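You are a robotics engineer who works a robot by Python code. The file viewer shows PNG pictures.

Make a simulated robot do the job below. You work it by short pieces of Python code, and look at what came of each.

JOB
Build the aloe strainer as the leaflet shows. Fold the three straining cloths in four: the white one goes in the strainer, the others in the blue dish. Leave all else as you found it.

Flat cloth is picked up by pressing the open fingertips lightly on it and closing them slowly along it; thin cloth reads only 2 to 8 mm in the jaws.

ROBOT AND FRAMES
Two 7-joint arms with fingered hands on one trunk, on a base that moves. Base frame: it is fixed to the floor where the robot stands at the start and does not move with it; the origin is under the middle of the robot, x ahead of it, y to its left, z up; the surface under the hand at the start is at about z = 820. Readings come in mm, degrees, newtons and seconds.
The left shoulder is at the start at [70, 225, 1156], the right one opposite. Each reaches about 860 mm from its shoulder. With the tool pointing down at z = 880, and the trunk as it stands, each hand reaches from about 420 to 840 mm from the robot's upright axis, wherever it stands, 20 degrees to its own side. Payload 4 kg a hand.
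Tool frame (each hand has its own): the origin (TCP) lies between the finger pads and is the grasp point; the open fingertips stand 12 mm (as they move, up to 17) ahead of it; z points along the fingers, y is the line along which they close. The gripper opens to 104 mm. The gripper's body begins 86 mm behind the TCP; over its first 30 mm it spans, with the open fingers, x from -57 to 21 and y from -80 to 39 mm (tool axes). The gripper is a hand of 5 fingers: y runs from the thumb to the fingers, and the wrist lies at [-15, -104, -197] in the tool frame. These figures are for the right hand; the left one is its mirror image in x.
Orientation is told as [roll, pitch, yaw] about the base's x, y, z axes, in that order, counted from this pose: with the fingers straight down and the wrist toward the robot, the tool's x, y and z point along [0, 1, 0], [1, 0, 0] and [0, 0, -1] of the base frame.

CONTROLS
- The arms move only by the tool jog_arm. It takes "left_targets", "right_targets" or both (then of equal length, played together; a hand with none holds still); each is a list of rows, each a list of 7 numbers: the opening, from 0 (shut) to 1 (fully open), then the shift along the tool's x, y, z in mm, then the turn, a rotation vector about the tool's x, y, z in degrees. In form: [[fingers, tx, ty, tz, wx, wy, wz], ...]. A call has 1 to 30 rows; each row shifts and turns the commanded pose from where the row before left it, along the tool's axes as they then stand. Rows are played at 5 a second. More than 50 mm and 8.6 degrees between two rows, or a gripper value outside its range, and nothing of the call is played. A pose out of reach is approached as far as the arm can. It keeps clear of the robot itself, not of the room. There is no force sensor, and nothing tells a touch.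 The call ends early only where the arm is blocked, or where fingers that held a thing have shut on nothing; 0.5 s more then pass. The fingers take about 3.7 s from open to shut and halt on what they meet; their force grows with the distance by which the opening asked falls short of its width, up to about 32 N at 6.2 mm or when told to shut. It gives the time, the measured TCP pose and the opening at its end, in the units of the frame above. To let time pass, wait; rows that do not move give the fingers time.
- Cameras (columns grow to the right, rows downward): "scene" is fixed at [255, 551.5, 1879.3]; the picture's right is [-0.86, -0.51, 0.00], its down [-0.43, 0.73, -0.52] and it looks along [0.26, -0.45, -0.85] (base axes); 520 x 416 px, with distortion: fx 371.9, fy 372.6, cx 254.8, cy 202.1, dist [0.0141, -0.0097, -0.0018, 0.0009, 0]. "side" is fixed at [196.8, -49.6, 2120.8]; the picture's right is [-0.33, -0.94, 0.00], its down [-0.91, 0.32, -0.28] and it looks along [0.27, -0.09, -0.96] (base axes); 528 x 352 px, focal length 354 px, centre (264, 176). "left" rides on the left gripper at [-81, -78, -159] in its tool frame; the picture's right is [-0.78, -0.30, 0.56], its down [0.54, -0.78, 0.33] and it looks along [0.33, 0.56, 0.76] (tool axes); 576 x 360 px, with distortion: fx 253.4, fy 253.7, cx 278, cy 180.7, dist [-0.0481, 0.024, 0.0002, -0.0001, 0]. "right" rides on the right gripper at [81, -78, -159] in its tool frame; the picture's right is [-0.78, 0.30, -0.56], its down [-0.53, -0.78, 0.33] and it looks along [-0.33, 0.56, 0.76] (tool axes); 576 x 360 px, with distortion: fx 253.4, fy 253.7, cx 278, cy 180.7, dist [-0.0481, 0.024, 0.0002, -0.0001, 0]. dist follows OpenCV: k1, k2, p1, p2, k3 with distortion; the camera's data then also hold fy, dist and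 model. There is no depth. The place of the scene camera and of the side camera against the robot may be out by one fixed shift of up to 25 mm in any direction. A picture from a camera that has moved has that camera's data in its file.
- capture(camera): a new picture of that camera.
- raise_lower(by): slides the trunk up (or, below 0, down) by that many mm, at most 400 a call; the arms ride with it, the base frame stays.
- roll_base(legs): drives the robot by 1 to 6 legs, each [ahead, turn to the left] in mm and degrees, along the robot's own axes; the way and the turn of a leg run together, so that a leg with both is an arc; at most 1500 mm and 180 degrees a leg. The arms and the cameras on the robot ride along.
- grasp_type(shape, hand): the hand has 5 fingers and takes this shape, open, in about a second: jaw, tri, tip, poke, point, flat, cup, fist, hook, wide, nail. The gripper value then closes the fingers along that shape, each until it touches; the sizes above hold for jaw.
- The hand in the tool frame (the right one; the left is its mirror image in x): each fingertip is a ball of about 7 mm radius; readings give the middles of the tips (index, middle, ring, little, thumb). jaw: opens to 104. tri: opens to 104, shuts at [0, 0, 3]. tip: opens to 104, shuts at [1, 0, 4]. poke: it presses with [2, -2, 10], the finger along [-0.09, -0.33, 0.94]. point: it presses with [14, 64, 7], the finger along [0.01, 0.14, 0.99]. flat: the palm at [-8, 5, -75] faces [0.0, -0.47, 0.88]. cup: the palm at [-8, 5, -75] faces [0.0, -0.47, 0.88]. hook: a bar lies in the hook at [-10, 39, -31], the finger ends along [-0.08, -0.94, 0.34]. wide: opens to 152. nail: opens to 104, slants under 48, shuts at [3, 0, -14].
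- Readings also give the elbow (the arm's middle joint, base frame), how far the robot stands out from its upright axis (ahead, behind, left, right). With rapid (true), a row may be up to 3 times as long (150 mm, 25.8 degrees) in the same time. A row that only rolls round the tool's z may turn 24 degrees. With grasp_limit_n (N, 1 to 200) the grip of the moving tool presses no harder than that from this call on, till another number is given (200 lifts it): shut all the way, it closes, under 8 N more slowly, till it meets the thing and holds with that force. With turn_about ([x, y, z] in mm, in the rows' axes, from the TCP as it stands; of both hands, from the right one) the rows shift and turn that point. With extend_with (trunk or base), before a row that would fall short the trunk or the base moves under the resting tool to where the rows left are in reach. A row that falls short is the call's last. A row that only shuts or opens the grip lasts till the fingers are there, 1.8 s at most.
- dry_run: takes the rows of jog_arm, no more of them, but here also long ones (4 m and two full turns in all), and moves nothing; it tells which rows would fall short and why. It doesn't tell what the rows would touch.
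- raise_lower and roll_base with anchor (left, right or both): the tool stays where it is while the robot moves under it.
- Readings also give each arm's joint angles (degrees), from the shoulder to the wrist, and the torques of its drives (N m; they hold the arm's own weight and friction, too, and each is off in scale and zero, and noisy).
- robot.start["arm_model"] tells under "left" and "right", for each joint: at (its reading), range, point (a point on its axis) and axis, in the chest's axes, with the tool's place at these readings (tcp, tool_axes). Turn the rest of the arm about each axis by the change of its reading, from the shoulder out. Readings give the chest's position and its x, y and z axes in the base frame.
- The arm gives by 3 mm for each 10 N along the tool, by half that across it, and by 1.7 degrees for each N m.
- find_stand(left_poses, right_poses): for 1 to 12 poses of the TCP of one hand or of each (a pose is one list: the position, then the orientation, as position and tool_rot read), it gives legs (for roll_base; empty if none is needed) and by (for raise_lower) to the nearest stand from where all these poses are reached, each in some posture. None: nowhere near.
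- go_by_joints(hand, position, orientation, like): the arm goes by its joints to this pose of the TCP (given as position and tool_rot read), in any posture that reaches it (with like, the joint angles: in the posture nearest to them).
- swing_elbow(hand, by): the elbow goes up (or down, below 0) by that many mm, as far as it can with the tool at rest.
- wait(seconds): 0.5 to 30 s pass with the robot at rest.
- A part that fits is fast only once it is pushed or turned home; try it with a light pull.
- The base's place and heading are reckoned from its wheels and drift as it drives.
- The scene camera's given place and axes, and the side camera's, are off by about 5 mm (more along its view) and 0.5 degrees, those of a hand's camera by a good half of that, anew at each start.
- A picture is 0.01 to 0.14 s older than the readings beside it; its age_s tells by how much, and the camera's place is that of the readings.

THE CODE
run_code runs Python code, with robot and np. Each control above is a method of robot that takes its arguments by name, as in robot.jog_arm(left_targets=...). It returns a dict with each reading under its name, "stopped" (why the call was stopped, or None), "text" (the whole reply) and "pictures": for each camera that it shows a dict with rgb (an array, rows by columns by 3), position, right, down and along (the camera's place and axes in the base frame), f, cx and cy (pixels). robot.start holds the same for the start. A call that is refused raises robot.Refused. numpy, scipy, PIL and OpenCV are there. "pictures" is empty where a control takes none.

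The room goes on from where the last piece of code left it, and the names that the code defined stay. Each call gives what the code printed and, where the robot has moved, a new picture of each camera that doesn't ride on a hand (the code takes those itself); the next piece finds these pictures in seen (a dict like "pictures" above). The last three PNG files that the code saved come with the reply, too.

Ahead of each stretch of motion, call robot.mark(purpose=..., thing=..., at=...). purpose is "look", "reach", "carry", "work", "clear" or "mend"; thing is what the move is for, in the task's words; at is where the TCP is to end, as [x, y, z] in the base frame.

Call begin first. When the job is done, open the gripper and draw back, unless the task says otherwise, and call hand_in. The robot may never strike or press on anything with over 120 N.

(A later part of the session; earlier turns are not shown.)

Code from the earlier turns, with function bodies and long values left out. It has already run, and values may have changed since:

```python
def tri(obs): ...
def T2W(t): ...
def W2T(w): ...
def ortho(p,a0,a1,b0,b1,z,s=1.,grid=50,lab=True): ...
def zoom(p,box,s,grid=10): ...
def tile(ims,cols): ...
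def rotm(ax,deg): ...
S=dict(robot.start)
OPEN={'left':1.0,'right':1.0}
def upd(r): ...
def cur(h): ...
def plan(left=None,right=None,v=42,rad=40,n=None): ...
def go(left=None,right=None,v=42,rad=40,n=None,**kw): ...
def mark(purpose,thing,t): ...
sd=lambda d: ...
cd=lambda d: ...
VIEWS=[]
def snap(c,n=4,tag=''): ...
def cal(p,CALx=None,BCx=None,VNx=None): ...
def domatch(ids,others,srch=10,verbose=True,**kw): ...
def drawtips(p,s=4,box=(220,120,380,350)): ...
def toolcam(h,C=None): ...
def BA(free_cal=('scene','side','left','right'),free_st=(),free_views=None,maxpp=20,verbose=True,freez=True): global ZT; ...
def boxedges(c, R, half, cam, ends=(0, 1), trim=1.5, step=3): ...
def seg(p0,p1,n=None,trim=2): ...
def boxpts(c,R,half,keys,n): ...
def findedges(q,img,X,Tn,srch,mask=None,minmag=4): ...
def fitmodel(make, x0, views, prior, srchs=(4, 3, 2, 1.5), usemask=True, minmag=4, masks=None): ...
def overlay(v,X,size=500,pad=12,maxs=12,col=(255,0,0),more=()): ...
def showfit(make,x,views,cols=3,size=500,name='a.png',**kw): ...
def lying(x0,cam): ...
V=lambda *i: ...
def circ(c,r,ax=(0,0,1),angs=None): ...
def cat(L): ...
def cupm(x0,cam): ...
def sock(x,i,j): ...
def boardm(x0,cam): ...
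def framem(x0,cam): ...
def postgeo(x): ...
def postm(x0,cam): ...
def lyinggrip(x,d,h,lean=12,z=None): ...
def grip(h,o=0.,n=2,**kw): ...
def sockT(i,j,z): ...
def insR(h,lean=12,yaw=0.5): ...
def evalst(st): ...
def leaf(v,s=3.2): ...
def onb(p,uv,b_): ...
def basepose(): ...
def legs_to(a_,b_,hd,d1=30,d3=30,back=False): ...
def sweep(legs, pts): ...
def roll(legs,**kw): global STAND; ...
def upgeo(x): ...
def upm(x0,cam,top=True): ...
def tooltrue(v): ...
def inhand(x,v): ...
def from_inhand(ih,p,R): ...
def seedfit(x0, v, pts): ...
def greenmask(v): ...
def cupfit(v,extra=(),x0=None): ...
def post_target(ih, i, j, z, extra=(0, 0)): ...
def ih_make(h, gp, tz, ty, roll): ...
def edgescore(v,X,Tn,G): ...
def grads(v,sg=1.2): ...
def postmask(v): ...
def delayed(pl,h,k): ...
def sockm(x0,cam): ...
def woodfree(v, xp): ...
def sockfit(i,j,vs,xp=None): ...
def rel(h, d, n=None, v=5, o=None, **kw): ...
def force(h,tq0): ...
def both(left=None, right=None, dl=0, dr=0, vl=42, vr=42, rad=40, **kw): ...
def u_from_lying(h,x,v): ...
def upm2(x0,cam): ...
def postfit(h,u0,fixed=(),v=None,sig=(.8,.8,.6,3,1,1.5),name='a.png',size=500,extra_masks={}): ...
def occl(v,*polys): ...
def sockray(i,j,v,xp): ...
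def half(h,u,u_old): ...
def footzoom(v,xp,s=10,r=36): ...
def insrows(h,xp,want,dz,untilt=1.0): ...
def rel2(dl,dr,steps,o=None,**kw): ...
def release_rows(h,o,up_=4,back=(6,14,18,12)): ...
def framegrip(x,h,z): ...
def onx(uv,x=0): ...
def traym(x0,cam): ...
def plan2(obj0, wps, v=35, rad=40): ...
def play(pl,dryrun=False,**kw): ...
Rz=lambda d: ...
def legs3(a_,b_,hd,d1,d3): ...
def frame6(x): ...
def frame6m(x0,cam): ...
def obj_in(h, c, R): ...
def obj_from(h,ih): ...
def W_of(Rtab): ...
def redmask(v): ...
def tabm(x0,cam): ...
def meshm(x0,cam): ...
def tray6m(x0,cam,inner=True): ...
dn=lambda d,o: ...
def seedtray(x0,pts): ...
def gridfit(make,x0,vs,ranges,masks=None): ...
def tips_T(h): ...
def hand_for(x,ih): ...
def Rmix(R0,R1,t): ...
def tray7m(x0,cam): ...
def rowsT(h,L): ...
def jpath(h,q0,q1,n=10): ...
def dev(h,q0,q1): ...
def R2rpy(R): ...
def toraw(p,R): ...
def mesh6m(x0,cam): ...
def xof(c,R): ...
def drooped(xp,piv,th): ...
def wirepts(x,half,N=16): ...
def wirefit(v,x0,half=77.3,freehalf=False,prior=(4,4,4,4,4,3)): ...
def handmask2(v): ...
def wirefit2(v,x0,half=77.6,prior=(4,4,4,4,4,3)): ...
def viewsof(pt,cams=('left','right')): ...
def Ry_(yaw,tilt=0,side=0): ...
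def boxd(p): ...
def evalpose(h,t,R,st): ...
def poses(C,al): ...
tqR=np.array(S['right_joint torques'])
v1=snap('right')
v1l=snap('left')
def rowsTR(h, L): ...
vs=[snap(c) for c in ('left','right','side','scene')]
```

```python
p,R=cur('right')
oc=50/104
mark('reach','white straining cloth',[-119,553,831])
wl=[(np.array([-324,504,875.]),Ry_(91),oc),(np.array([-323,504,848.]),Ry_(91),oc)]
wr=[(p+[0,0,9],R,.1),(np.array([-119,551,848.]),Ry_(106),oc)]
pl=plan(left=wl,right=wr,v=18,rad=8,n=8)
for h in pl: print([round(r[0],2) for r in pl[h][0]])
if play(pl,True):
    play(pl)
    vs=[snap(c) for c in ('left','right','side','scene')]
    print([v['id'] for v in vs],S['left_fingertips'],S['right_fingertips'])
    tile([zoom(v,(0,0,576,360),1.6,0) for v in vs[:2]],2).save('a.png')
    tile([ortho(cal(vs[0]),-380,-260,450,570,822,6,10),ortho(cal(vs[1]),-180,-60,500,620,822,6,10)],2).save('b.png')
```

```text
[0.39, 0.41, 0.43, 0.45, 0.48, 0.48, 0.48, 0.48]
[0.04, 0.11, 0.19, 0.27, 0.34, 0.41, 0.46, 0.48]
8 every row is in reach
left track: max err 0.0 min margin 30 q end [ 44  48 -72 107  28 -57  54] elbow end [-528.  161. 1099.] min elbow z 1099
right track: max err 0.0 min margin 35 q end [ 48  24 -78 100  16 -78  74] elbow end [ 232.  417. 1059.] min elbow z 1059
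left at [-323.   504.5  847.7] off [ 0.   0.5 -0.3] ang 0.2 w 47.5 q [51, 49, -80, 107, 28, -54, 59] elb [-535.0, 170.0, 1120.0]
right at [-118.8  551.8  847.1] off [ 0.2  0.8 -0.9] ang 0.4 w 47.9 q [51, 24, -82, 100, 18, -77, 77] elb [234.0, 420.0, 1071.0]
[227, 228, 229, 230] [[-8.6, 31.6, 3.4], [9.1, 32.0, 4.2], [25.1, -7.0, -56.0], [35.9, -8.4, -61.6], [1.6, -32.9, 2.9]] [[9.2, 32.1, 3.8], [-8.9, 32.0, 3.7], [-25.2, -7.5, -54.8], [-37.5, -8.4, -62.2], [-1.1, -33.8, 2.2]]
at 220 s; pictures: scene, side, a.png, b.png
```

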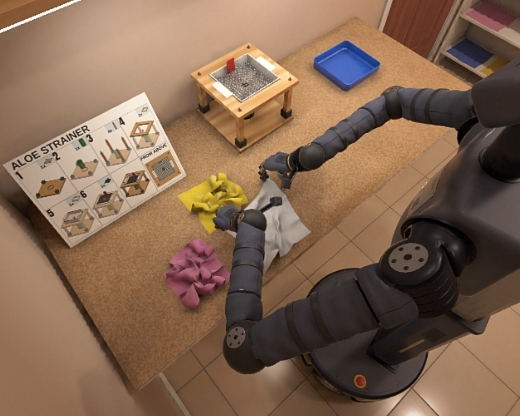

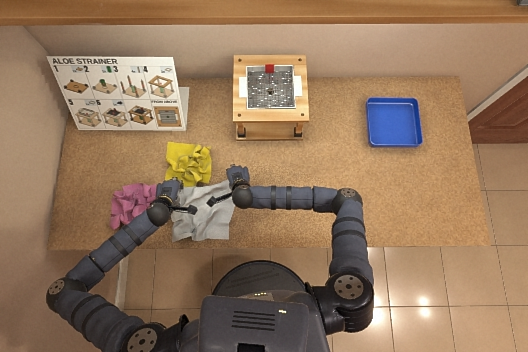

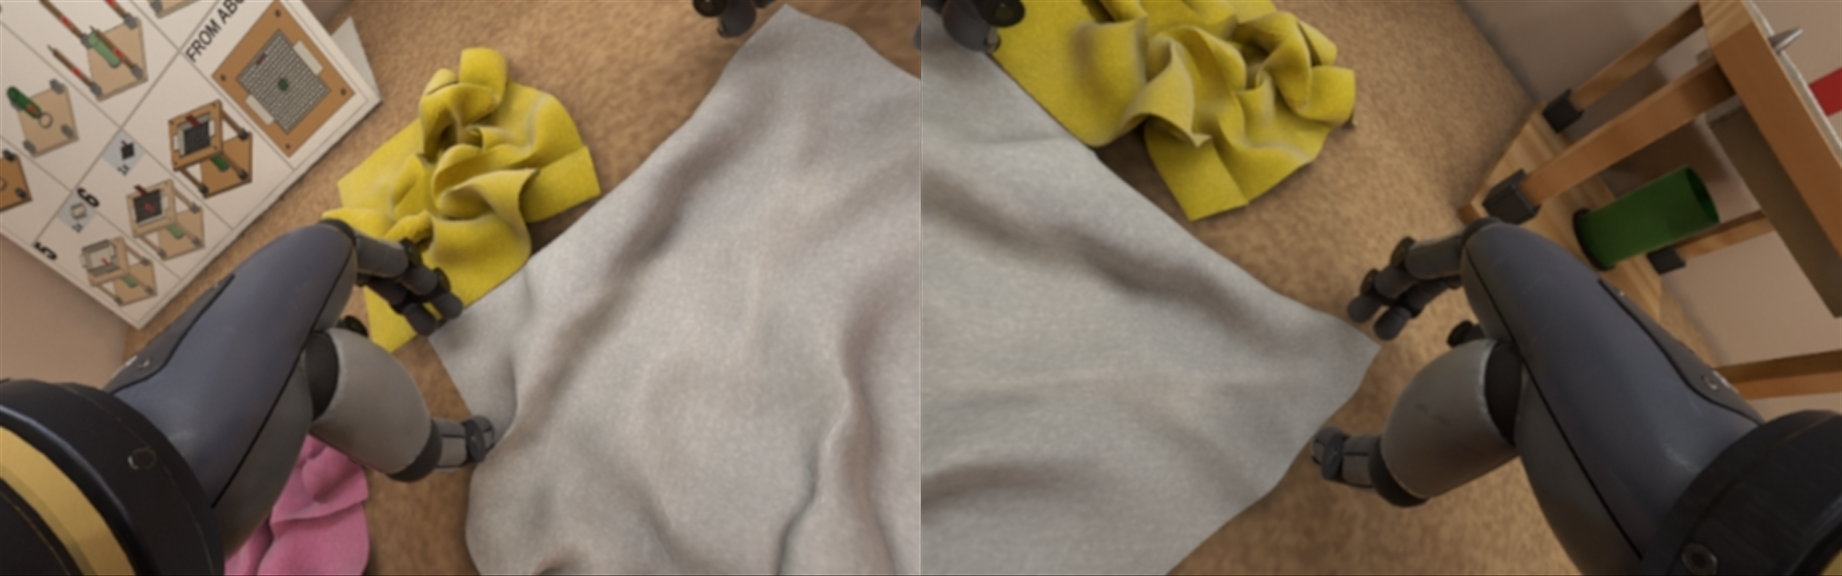

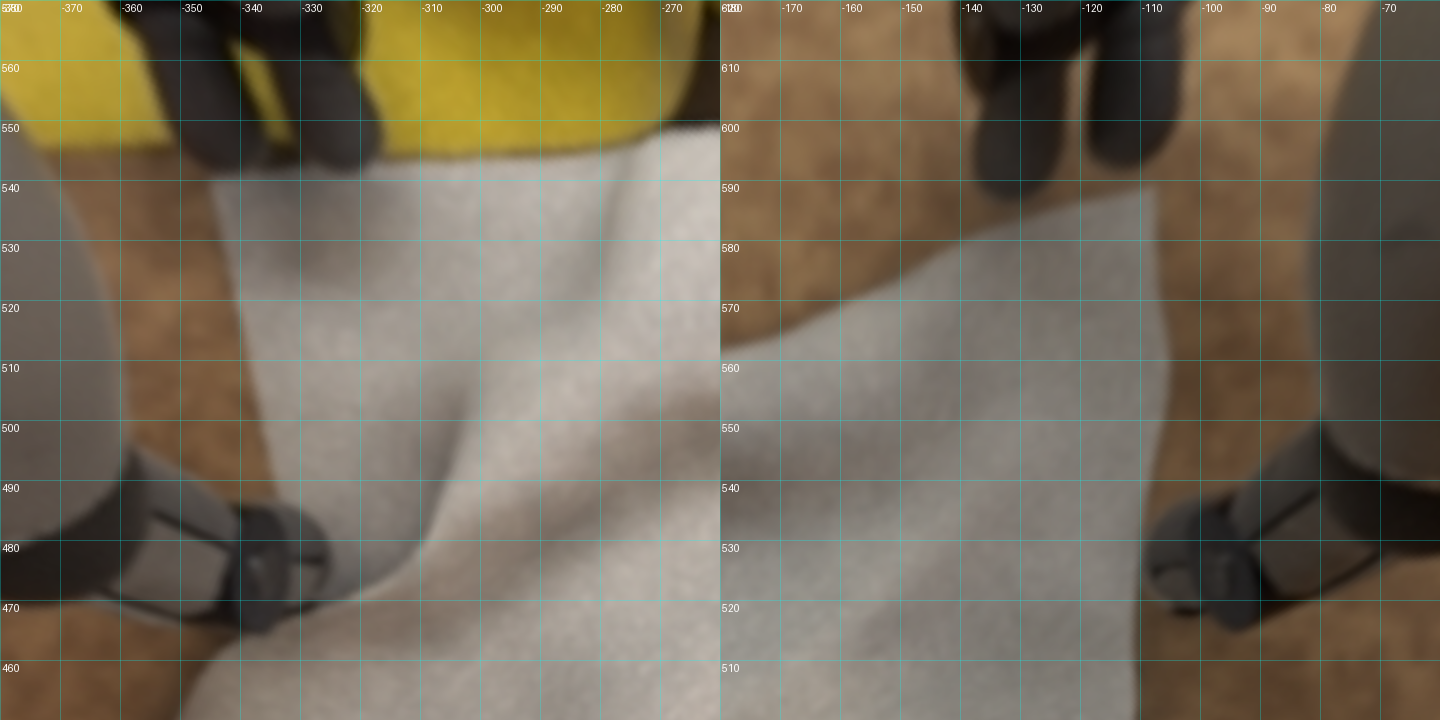

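```python
oc=46/104
gl=np.array([-322,505,831.]); gr=np.array([-122.4,547.6,831.])
Rl=Ry_(90,1.2); Rr=Ry_(96,1.2)
tqL=np.array(S['left_joint torques']); tqR=np.array(S['right_joint torques'])
go(left=[(gl+[0,0,6],Rl,oc),(gl,Rl,oc)],right=[(gr+[0,0,6],Rr,oc),(gr,Rr,oc)],v=6,rad=3,n=5)
print(force('left',tqL),force('right',tqR),S['left_fingertips'],S['right_fingertips'])
v0=[snap('left'),snap('right')]
def closeboth(hs,w0,w1=14,step=4.5,N=14,last=True):
    ws=np.linspace(w0,w1,int(np.ceil((w0-w1)/step))+1)[1:]
    rows=[[float(w/104),0,0,0,0,0,0] for w in ws]+([[0,0,0,0,0,0,0]]*2 if last else [])
    r=upd(robot.jog_arm(**{h+'_targets':rows for h in hs},grasp_limit_n=N))
    for h in hs: OPEN[h]=rows[-1][0]; print(h,'w',S[h+'_width'],[S[h+'_fingertips'][k] for k in(0,1,4)],cur(h)[0])
    return r
closeboth(('left','right'),46)
print(force('left',tqL),force('right',tqR))
v1=[snap('left'),snap('right')]
tile([zoom(v0[0],(190,140,390,340),2.4,0),zoom(v0[1],(170,140,370,340),2.4,0),zoom(v1[0],(190,140,390,340),2.4,0),zoom(v1[1],(170,140,370,340),2.4,0)],4).save('a.png')
```

```text
left at [-321.6  505.1  833.5] off [0.4 0.1 2.5] ang 0.1 w 46.1 q [49, 49, -80, 105, 25, -52, 59]
right at [-122.8  546.6  832.7] off [-0.4 -1.   1.7] ang 0.1 w 45.4 q [48, 20, -81, 97, 12, -83, 86]
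[-0.4  0.8  1.3] [-0.8  2.1  2.7] [[-8.6, 31.6, 3.4], [9.5, 30.1, 3.6], [25.1, -7.0, -56.0], [35.9, -8.4, -61.6], [0.5, -30.9, 2.8]] [[9.0, 31.1, 3.1], [-9.2, 30.3, 3.5], [-25.2, -7.5, -54.8], [-37.5, -8.4, -62.2], [-0.2, -29.9, 3.2]]
left w 0.0 [[-8.8, 3.0, 4.3], [7.8, 3.8, 4.3], [1.4, -6.9, 3.7]] [-321.   504.7  833.5]
right w 0.0 [[9.3, 3.3, 3.9], [-8.3, -0.6, 3.5], [1.5, -2.0, 3.8]] [-122.4  546.9  832.9]
[0.6 2.2 2.2] [-0.6  2.3  2.5]
at 227 s; pictures: scene, side, a.png
```

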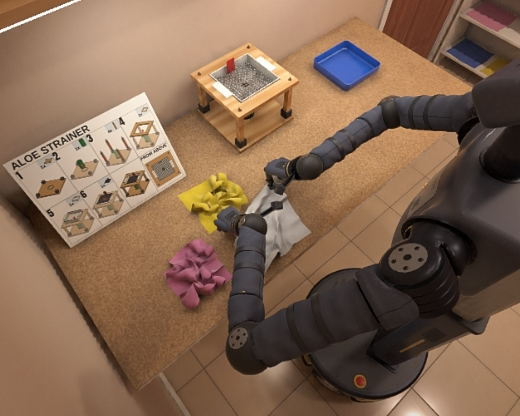

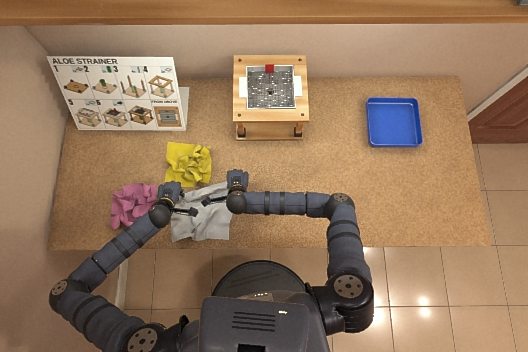

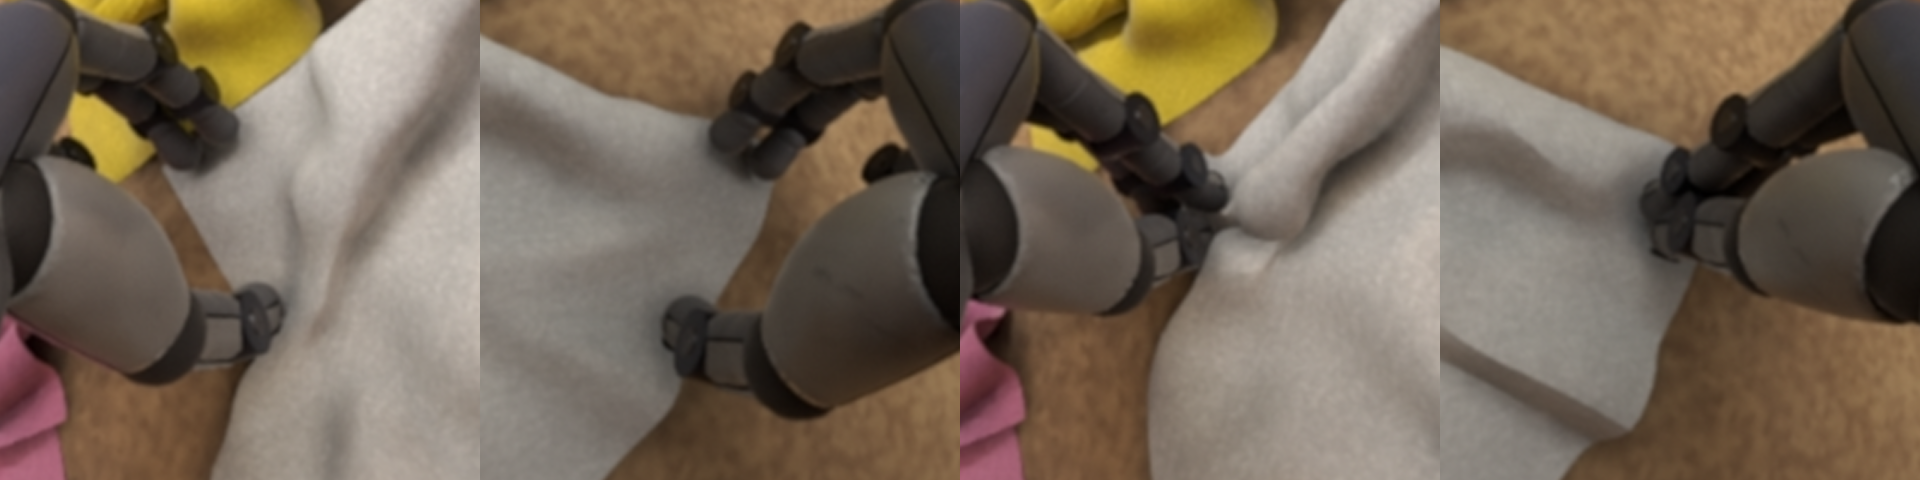

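```python
tile([zoom(v,(0,0,576,360),1.6,0) for v in v1],2).save('a.png')
tile([ortho(cal(v1[0]),-380,-260,450,570,822,6,10),ortho(cal(v1[1]),-180,-60,470,590,822,6,10)],2).save('b.png')
print(S['text'])
```

```text
t: 226.9
left_position: [578.0, 136.2, 833.5]
left_tool_rot: [-0.1, -1.2, -19.6]
left_width: 0.0
left_shape: tri
left_fingertips: [[-8.8, 3.0, 4.3], [7.8, 3.8, 4.3], [25.0, -5.5, -64.0], [35.9, -5.8, -69.6], [1.4, -6.9, 3.7]]
left_joint angles: [48.8, 48.7, -80.4, 105.0, 25.2, -51.6, 59.0]
left_joint torques: [11.41, 2.15, 4.46, 3.53, 0.04, 0.31, 0.09]
left_elbow: [333.0, 447.0, 1112.0]
right_position: [551.1, -65.1, 832.9]
right_tool_rot: [0.1, -1.2, -13.5]
right_width: 0.0
right_shape: tri
right_fingertips: [[9.3, 3.3, 3.9], [-8.3, -0.6, 3.5], [-24.8, -7.0, -62.5], [-36.3, -8.5, -68.2], [1.5, -2.0, 3.8]]
right_joint angles: [48.0, 20.5, -81.4, 97.1, 12.3, -83.3, 85.6]
right_joint torques: [11.83, 0.47, 3.79, 3.72, -0.25, -0.03, -0.15]
right_elbow: [317.0, -337.0, 1054.0]
left joints allow a turn about the tool's z of: [30.0, -140.0]
right joints allow a turn about the tool's z of: [60.0, -70.0]
trunk travel left (down, up): [-758.0, 182.0]
robot x, y, heading: [44.9, 8.2, -5.5]
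stands out: [570.0, 270.0, 530.0, 390.0]
chest position: [41.6, 12.7, 1262.7]
chest axes: [[0.9953, -0.0968, 0.0007], [0.0968, 0.9953, 0.0001], [-0.0007, 0.0, 1.0]]
at 227 s; pictures: a.png, b.png
```

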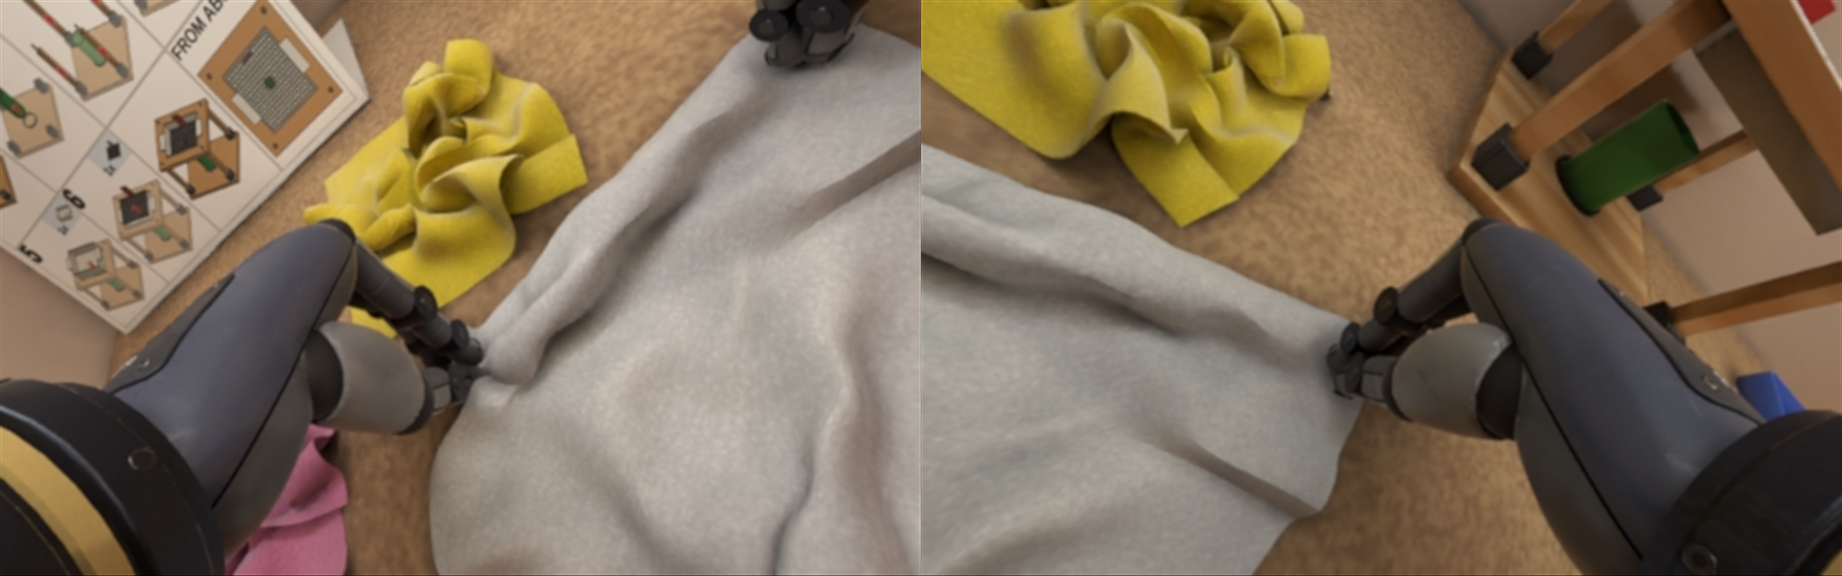

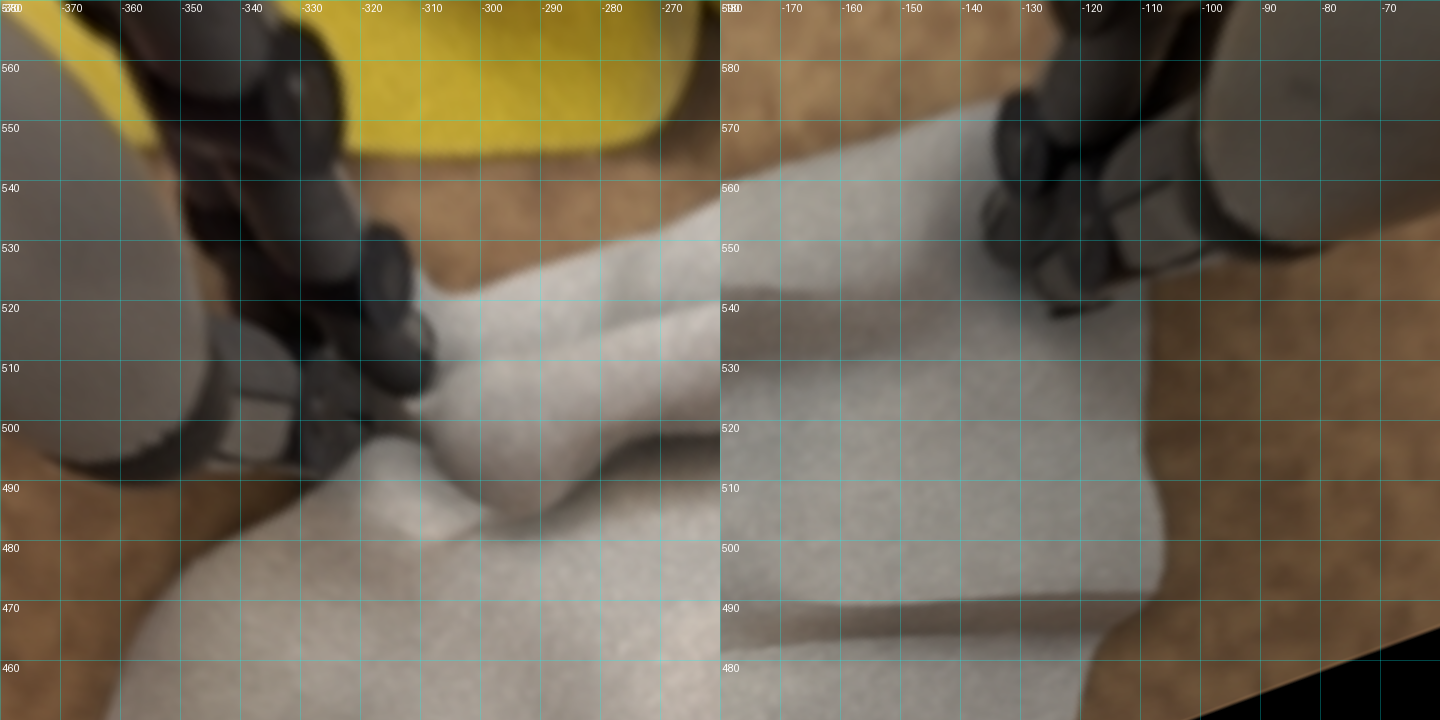

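```python
mark('mend','white straining cloth',[-123,540,829])
upd(robot.jog_arm(right_targets=rowsT('right',[(.1,[0,0,6]),(.22,[0,-2,4]),(.34,[0,-3,0]),(oc,[0,-3,0]),(oc,[0,0,0])]))); OPEN['right']=oc
v=snap('right'); print(cur('right')[0],S['right_fingertips'])
im=ortho(cal(v),-180,-60,470,590,822,6,10)
tile([zoom(v,(150,120,390,360),3,0),im],2).save('a.png')
```

```text
[-122.5  539.   840.6] [[8.2, 30.8, 3.9], [-7.6, 30.7, 3.7], [-24.9, -7.4, -56.5], [-35.7, -8.2, -62.5], [0.3, -31.3, 2.9]]
at 229 s; pictures: scene, side, a.png
```

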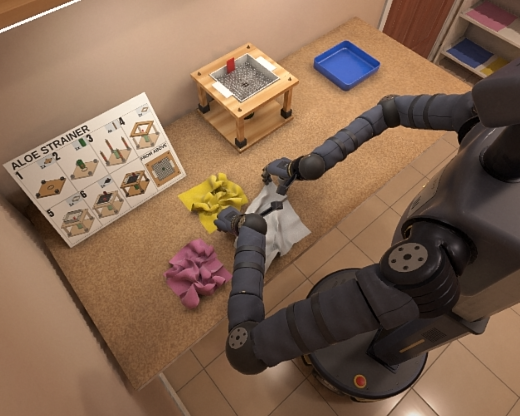

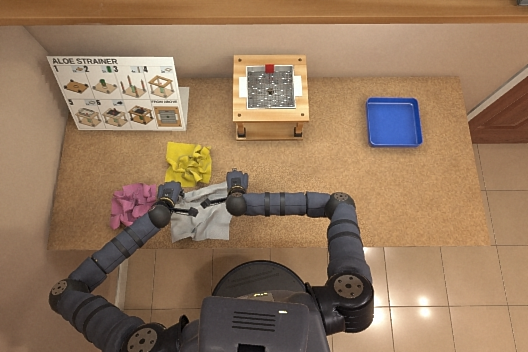

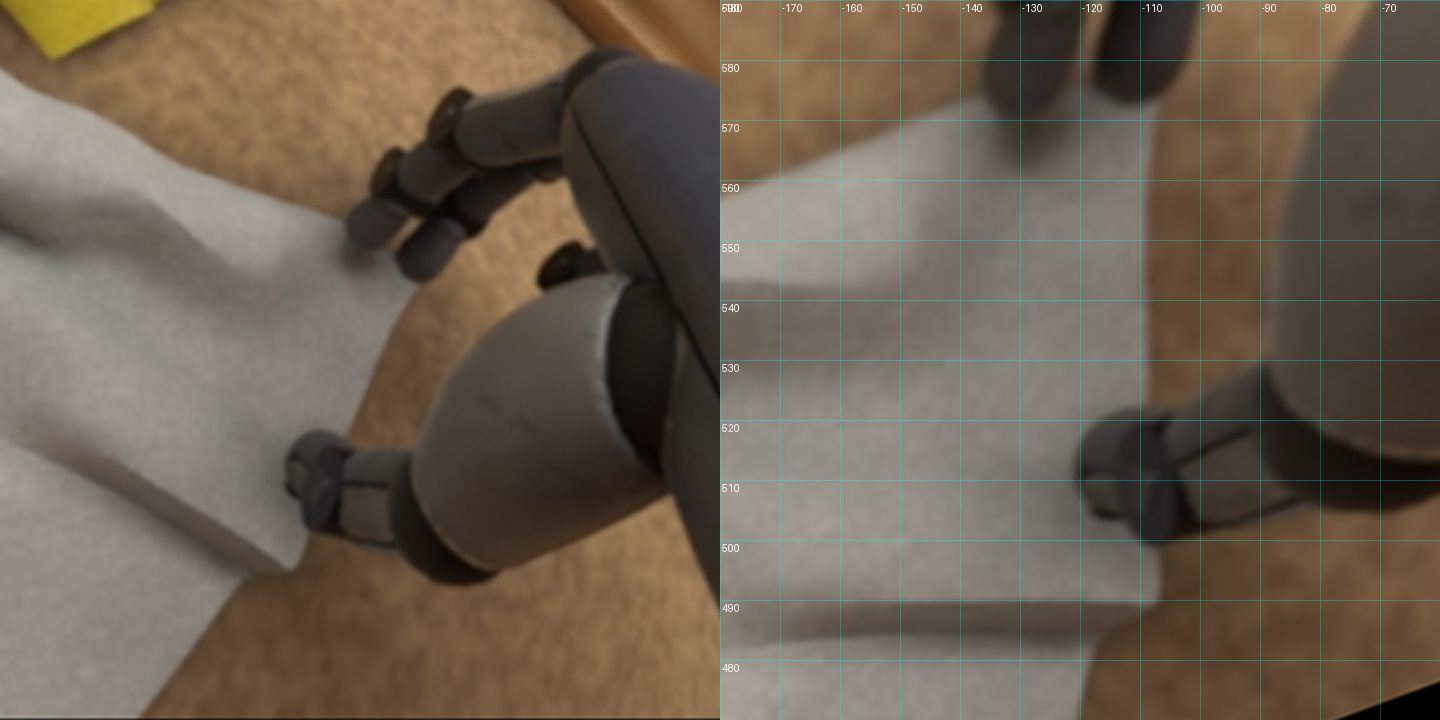

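```python
tqR=np.array(S['right_joint torques'])
p=cur('right')[0]; d=np.array([-125,538.5,829.])-p
upd(robot.jog_arm(right_targets=rowsT('right',[(oc,[d[0],d[1],-4]),(oc,[0,0,(d[2]+4)*.6]),(oc,[0,0,(d[2]+4)*.4])])))
print(cur('right')[0],force('right',tqR),S['right_fingertips'])
v0=snap('right'); t0=S['t']
closeboth(('right',),46,28,step=6,last=False); print(force('right',tqR),S['t']-t0)
v1=snap('right')
tile([zoom(v0,(150,120,390,360),3.5,0),zoom(v1,(150,120,390,360),3.5,0)],2).save('a.png')
```

```text
[-125.6  538.7  832.6] [ 0.8 -1.1  8.8] [[8.2, 30.8, 3.9], [-7.6, 30.7, 3.7], [-24.9, -7.4, -56.5], [-35.7, -8.2, -62.5], [0.3, -31.3, 2.9]]
right w 21.6 [[7.7, 15.9, 2.6], [-8.6, 16.5, 2.9], [0.4, -12.9, 0.5]] [-125.4  539.2  831.2]
[-1.5  1.9  4.1] 1.4000000000000057
at 231 s; pictures: scene, side, a.png
```

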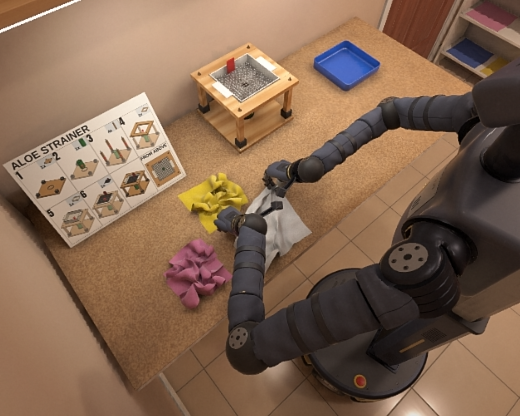

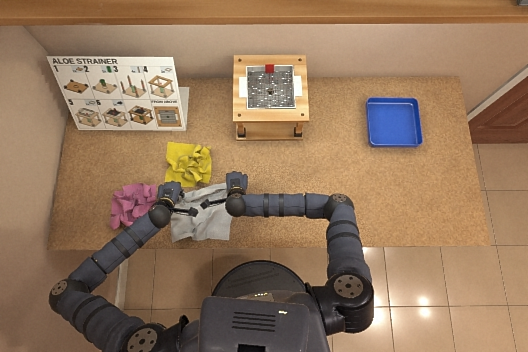

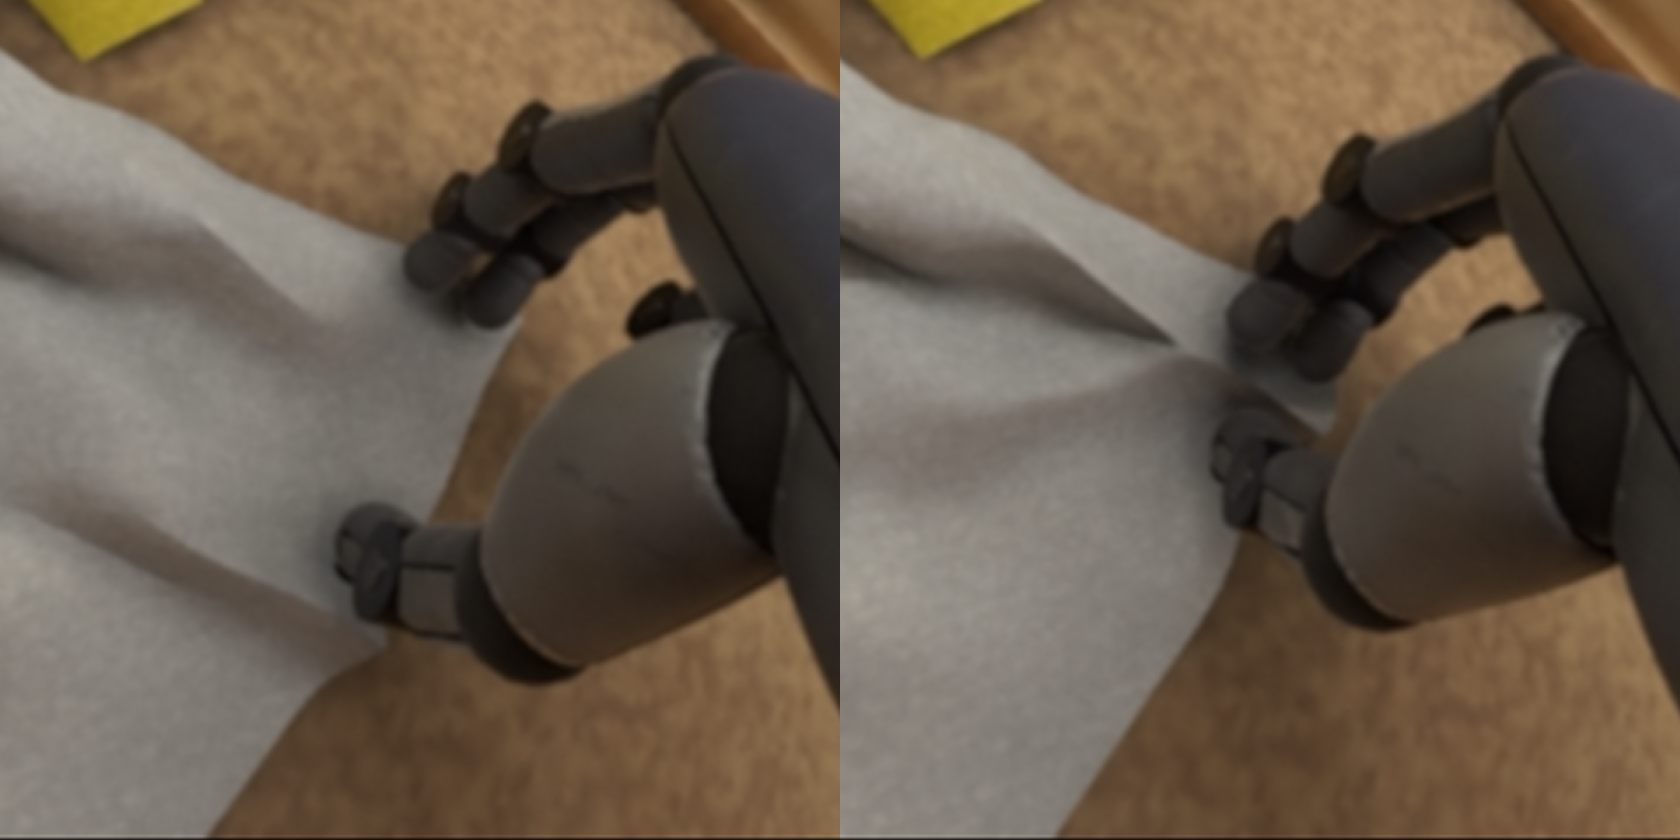

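```python
closeboth(('right',),21,15,step=6)
v0=snap('right')
mark('work','white straining cloth',[-125,539,880])
L=[(0,[0,0,5]),(0,[0,0,8]),(0,[0,0,12]),(0,[0,0,15]),(0,[0,0,10])]
upd(robot.jog_arm(left_targets=rowsT('left',L),right_targets=rowsT('right',L)))
for h in('left','right'): print(h,'w',S[h+'_width'],[S[h+'_fingertips'][k] for k in(0,1,4)],cur(h)[0])
vs=[snap(c) for c in ('left','right','side','scene')]
print([v['id'] for v in vs])
tile([zoom(v,(0,0,576,360),1.6,0) for v in vs[:2]],2).save('a.png')
tile([zoom(vs[2],(140,150,280,260),6,0),zoom(vs[3],(200,150,340,280),5,0)],2).save('b.png')
```

```text
right w 11.2 [[7.5, 9.6, 3.1], [-9.1, 10.7, 2.1], [1.3, -3.3, 0.0]] [-125.2  539.   831.3]
left w 0.0 [[-8.8, 3.0, 4.3], [7.8, 3.8, 4.3], [1.4, -6.9, 3.7]] [-321.7  504.7  881. ]
right w 9.0 [[7.5, 9.6, 3.1], [-7.8, 9.7, 2.7], [1.3, -3.3, 0.0]] [-125.4  539.5  879.1]
[239, 240, 241, 242]
at 235 s; pictures: scene, side, a.png, b.png
```

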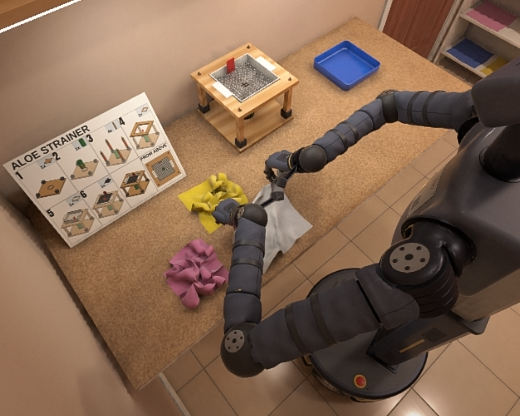

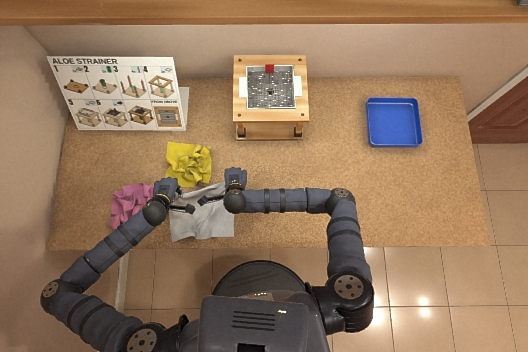

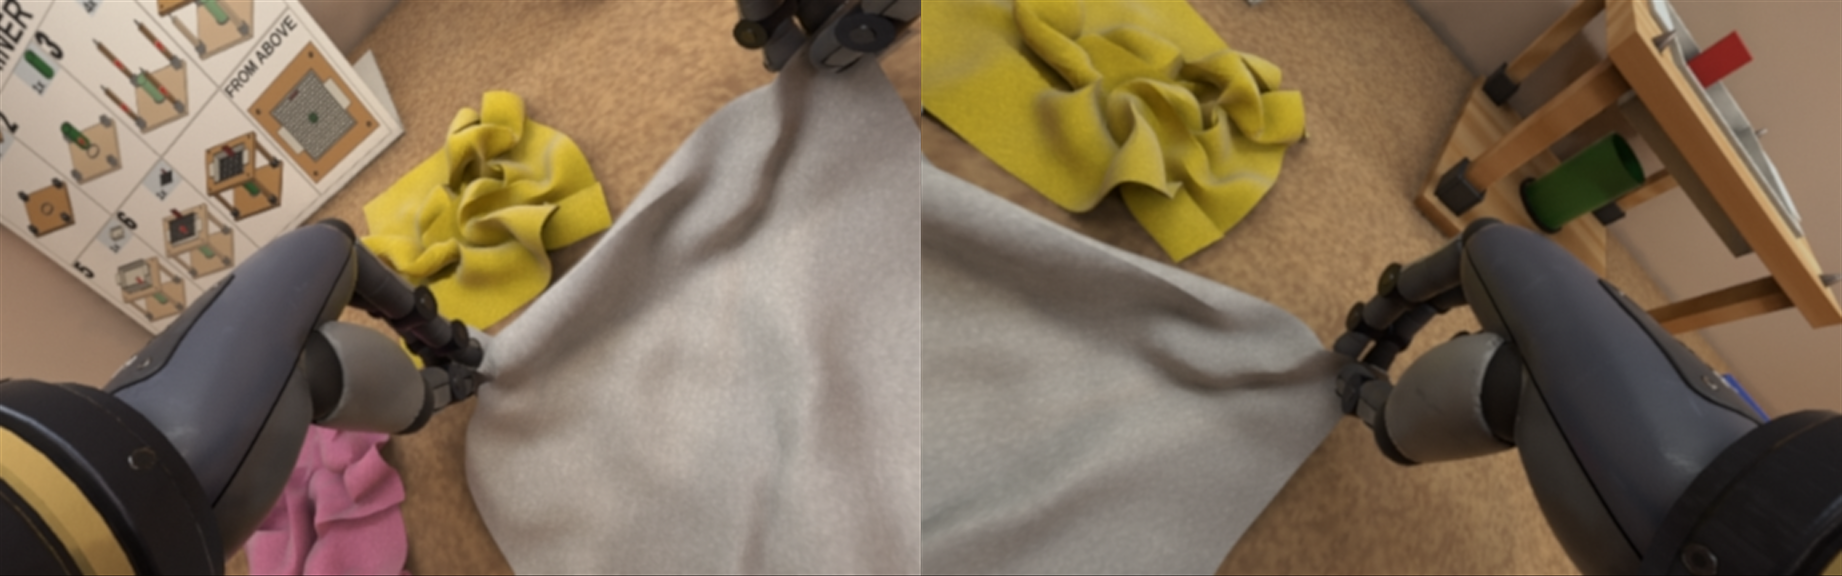

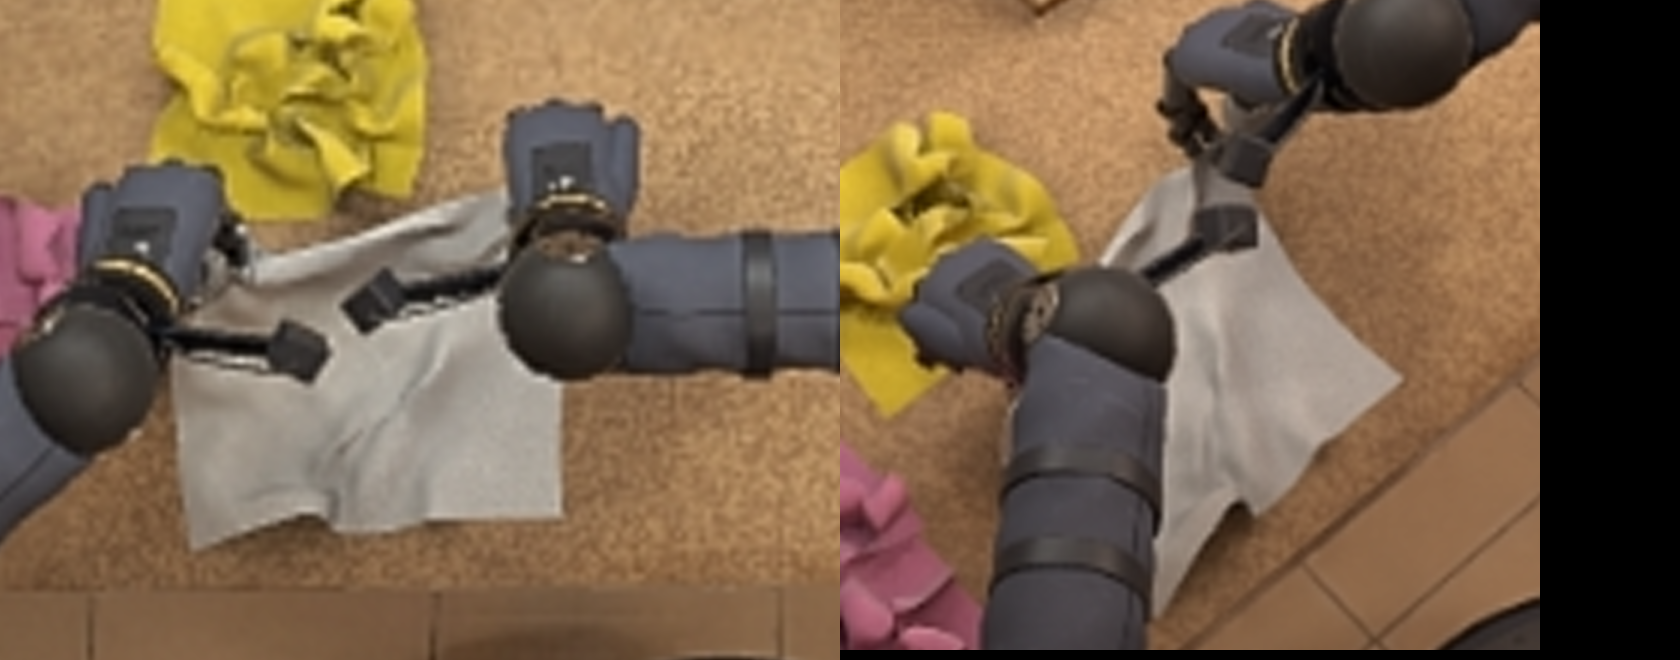

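```python
def pairp(c,al,half,z,il=8,ir=6,tilt=0):
    r=np.array([cd(al),sd(al),0]); c=np.array([c[0],c[1],z],float)
    return (c-r*half,Ry_(90+al-il,tilt),0.),(c+r*half,Ry_(90+al+ir,tilt),0.)
def pairplan(W,v=36,rad=40,n=None):
    P=[pairp(*w) for w in W]; return plan(left=[p[0] for p in P],right=[p[1] for p in P],v=v,rad=rad,n=n)
def gaps(pl):
    d=[np.linalg.norm(a[0]-b[0]) for a,b in zip(pl['left'][1],pl['right'][1])]
    cg=[np.linalg.norm(T2W(a[0]-b[0])+a[1]@[-81,-78,-159]-b[1]@[81,-78,-159]) for a,b in zip(pl['left'][1],pl['right'][1])]
    print('spacing',np.round(d).astype(int).tolist(),'cam min %.0f'%min(cg))
AL=6; fv=np.array([-sd(AL),cd(AL),0]); rv=np.array([cd(AL),sd(AL),0]); C=np.array([-45,555,0.])
W=[((-195,505),8,102,975),((-110,530),AL,104,1045),(C+78*fv,AL,105,1045)]
pl=pairplan(W,v=34); gaps(pl)
if play(pl,True):
    mark('carry','white straining cloth',pl['right'][1][-1][0])
    play(pl)
    for h in('left','right'): print(h,'w',S[h+'_width'],[S[h+'_fingertips'][k] for k in(0,1,4)])
    vs=[snap(c) for c in ('left','right','side','scene')]
    print([v['id'] for v in vs])
    tile([zoom(v,(0,0,576,360),1.6,0) for v in vs[:2]],2).save('a.png')
    tile([zoom(vs[2],(190,80,330,200),6,0),zoom(vs[3],(190,60,350,220),4.5,0)],2).save('b.png')
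```

```text
spacing [199, 200, 201, 202, 203, 204, 205, 207, 208, 209, 209, 210, 210] cam min 51
12 every row is in reach
left track: max err 0.0 min margin 23 q end [ 80  20 -80  93  50 -76  58] elbow end [-426.  336. 1210.] min elbow z 1133
right track: max err 0.0 min margin 17 q end [ 79  54 -80 112  52 -75  63] elbow end [ 375.  426. 1228.] min elbow z 1078
left at [-158.   621.4 1045.2] off [-0.4 -0.2  0.2] ang 0.4 w 0.0 q [75, 19, -74, 93, 46, -80, 54] elb [-419.0, 331.0, 1186.0]
right at [  51.6  643.5 1044.8] off [ 0.3 -0.1 -0.2] ang 0.4 w 9.0 q [63, 51, -59, 112, 47, -83, 55] elb [366.0, 411.0, 1171.0]
left w 0.0 [[-8.8, 3.0, 4.3], [7.8, 3.8, 4.3], [1.4, -6.9, 3.7]]
right w 9.0 [[7.5, 9.6, 3.1], [-7.8, 9.7, 2.7], [1.3, -3.3, 0.0]]
[243, 244, 245, 246]
at 241 s; pictures: scene, side, a.png, b.png
```

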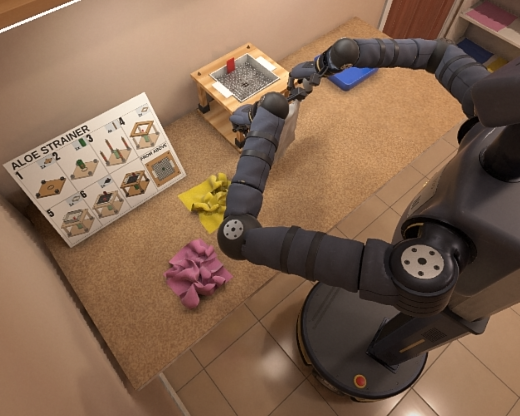

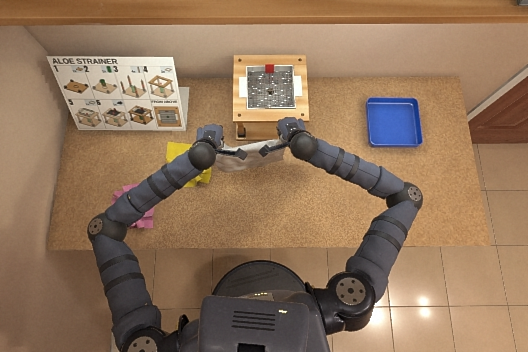

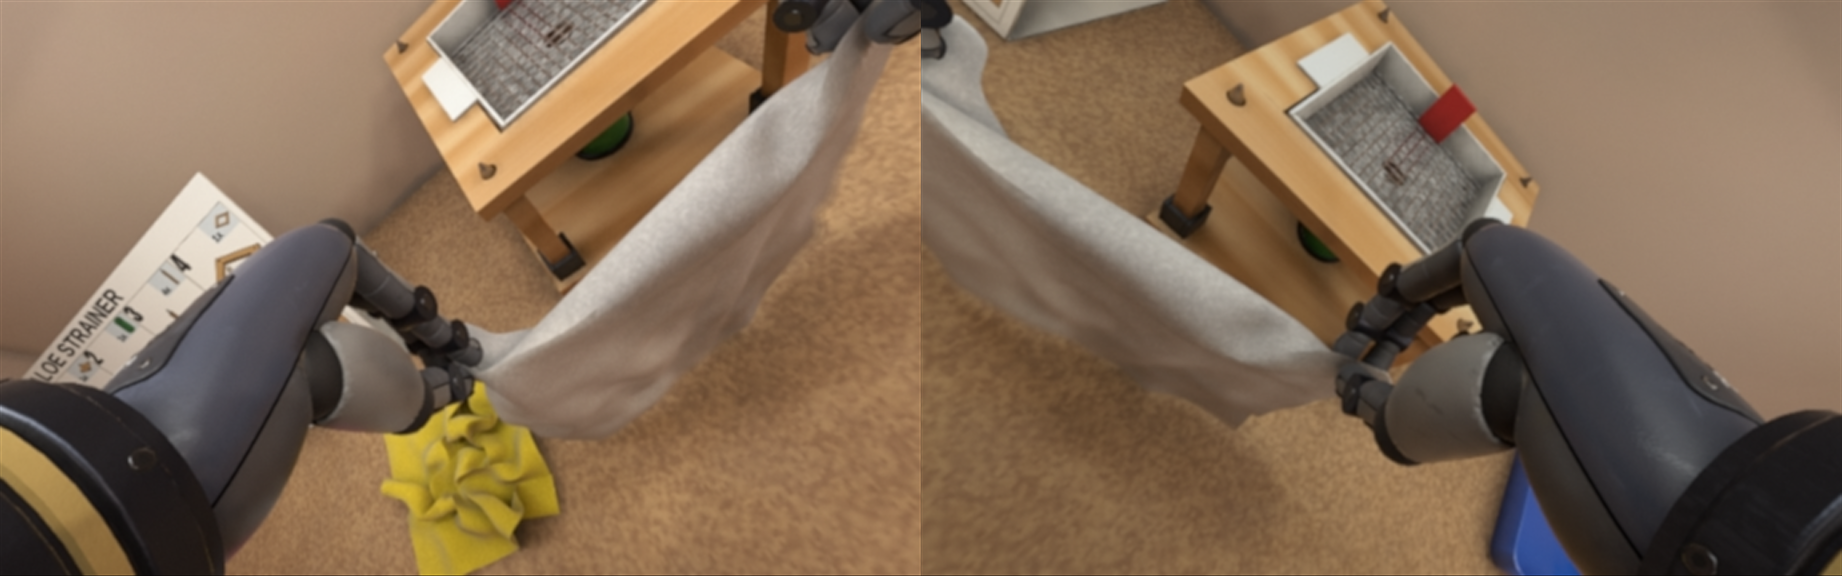

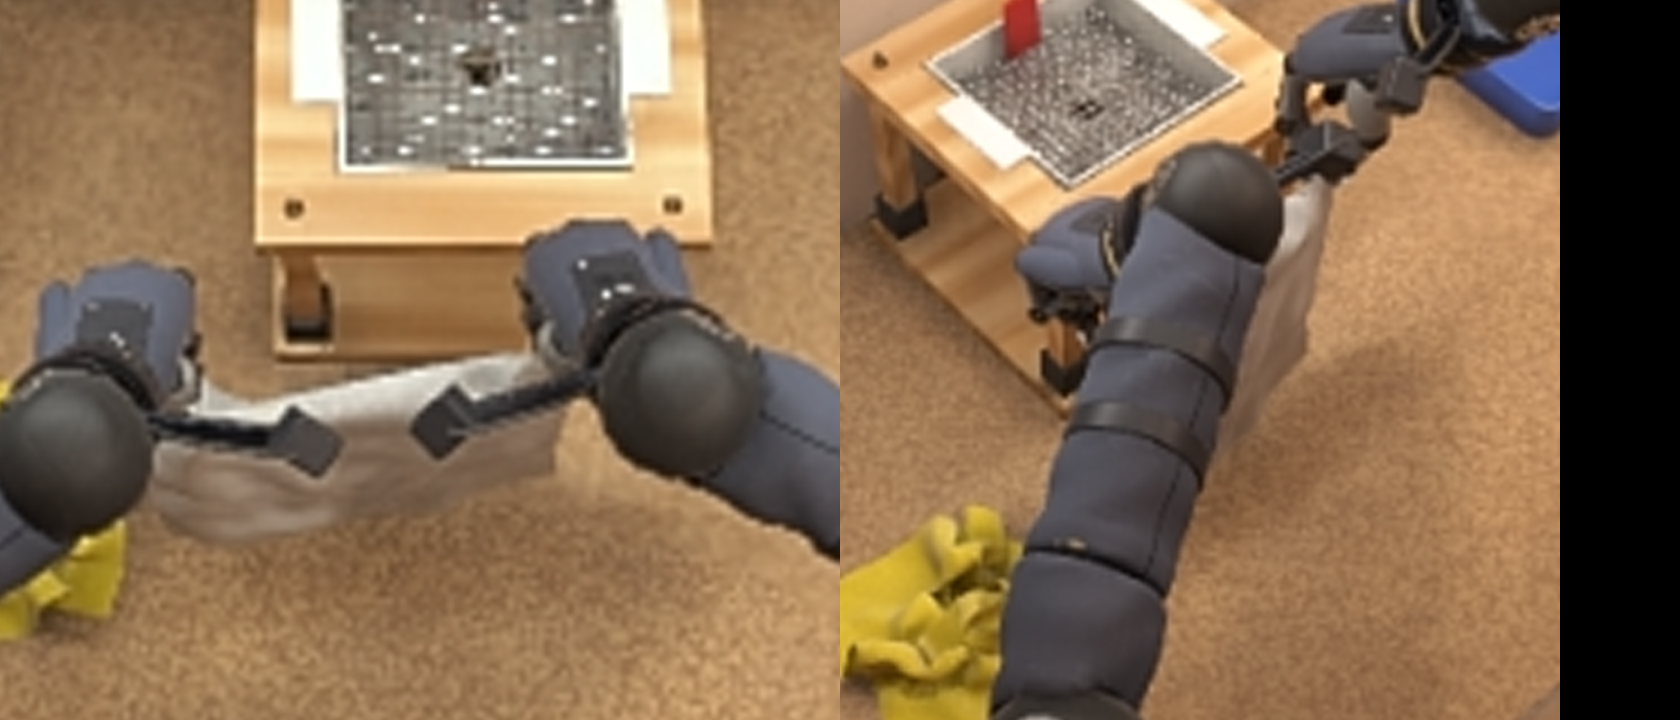

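```python
vs=[snap(c) for c in ('left','right','side','scene')]
print([v['id'] for v in vs])
def tri_T(*obs):
    X,e=tri([(cal(VIEWS[i]),np.array(uv,float)) for i,uv in obs]); return W2T(X),np.round(e,1)
print(tri_T((245,(282.5,158.7)),(246,(294,139.6)),(244,(199,268))))
tile([zoom(vs[0],(250,0,576,320),2.8,20),zoom(vs[1],(0,0,326,320),2.8,20)],2).save('a.png')
tile([zoom(vs[2],(200,120,300,190),9,10),zoom(vs[3],(250,80,330,180),6.3,10)],2).save('b.png')
```

```text
[247, 248, 249, 250]
(array([ 61.7, 643.2, 841.6]), array([4.4, 2.1, 5.5]))
at 242 s; pictures: a.png, b.png
```

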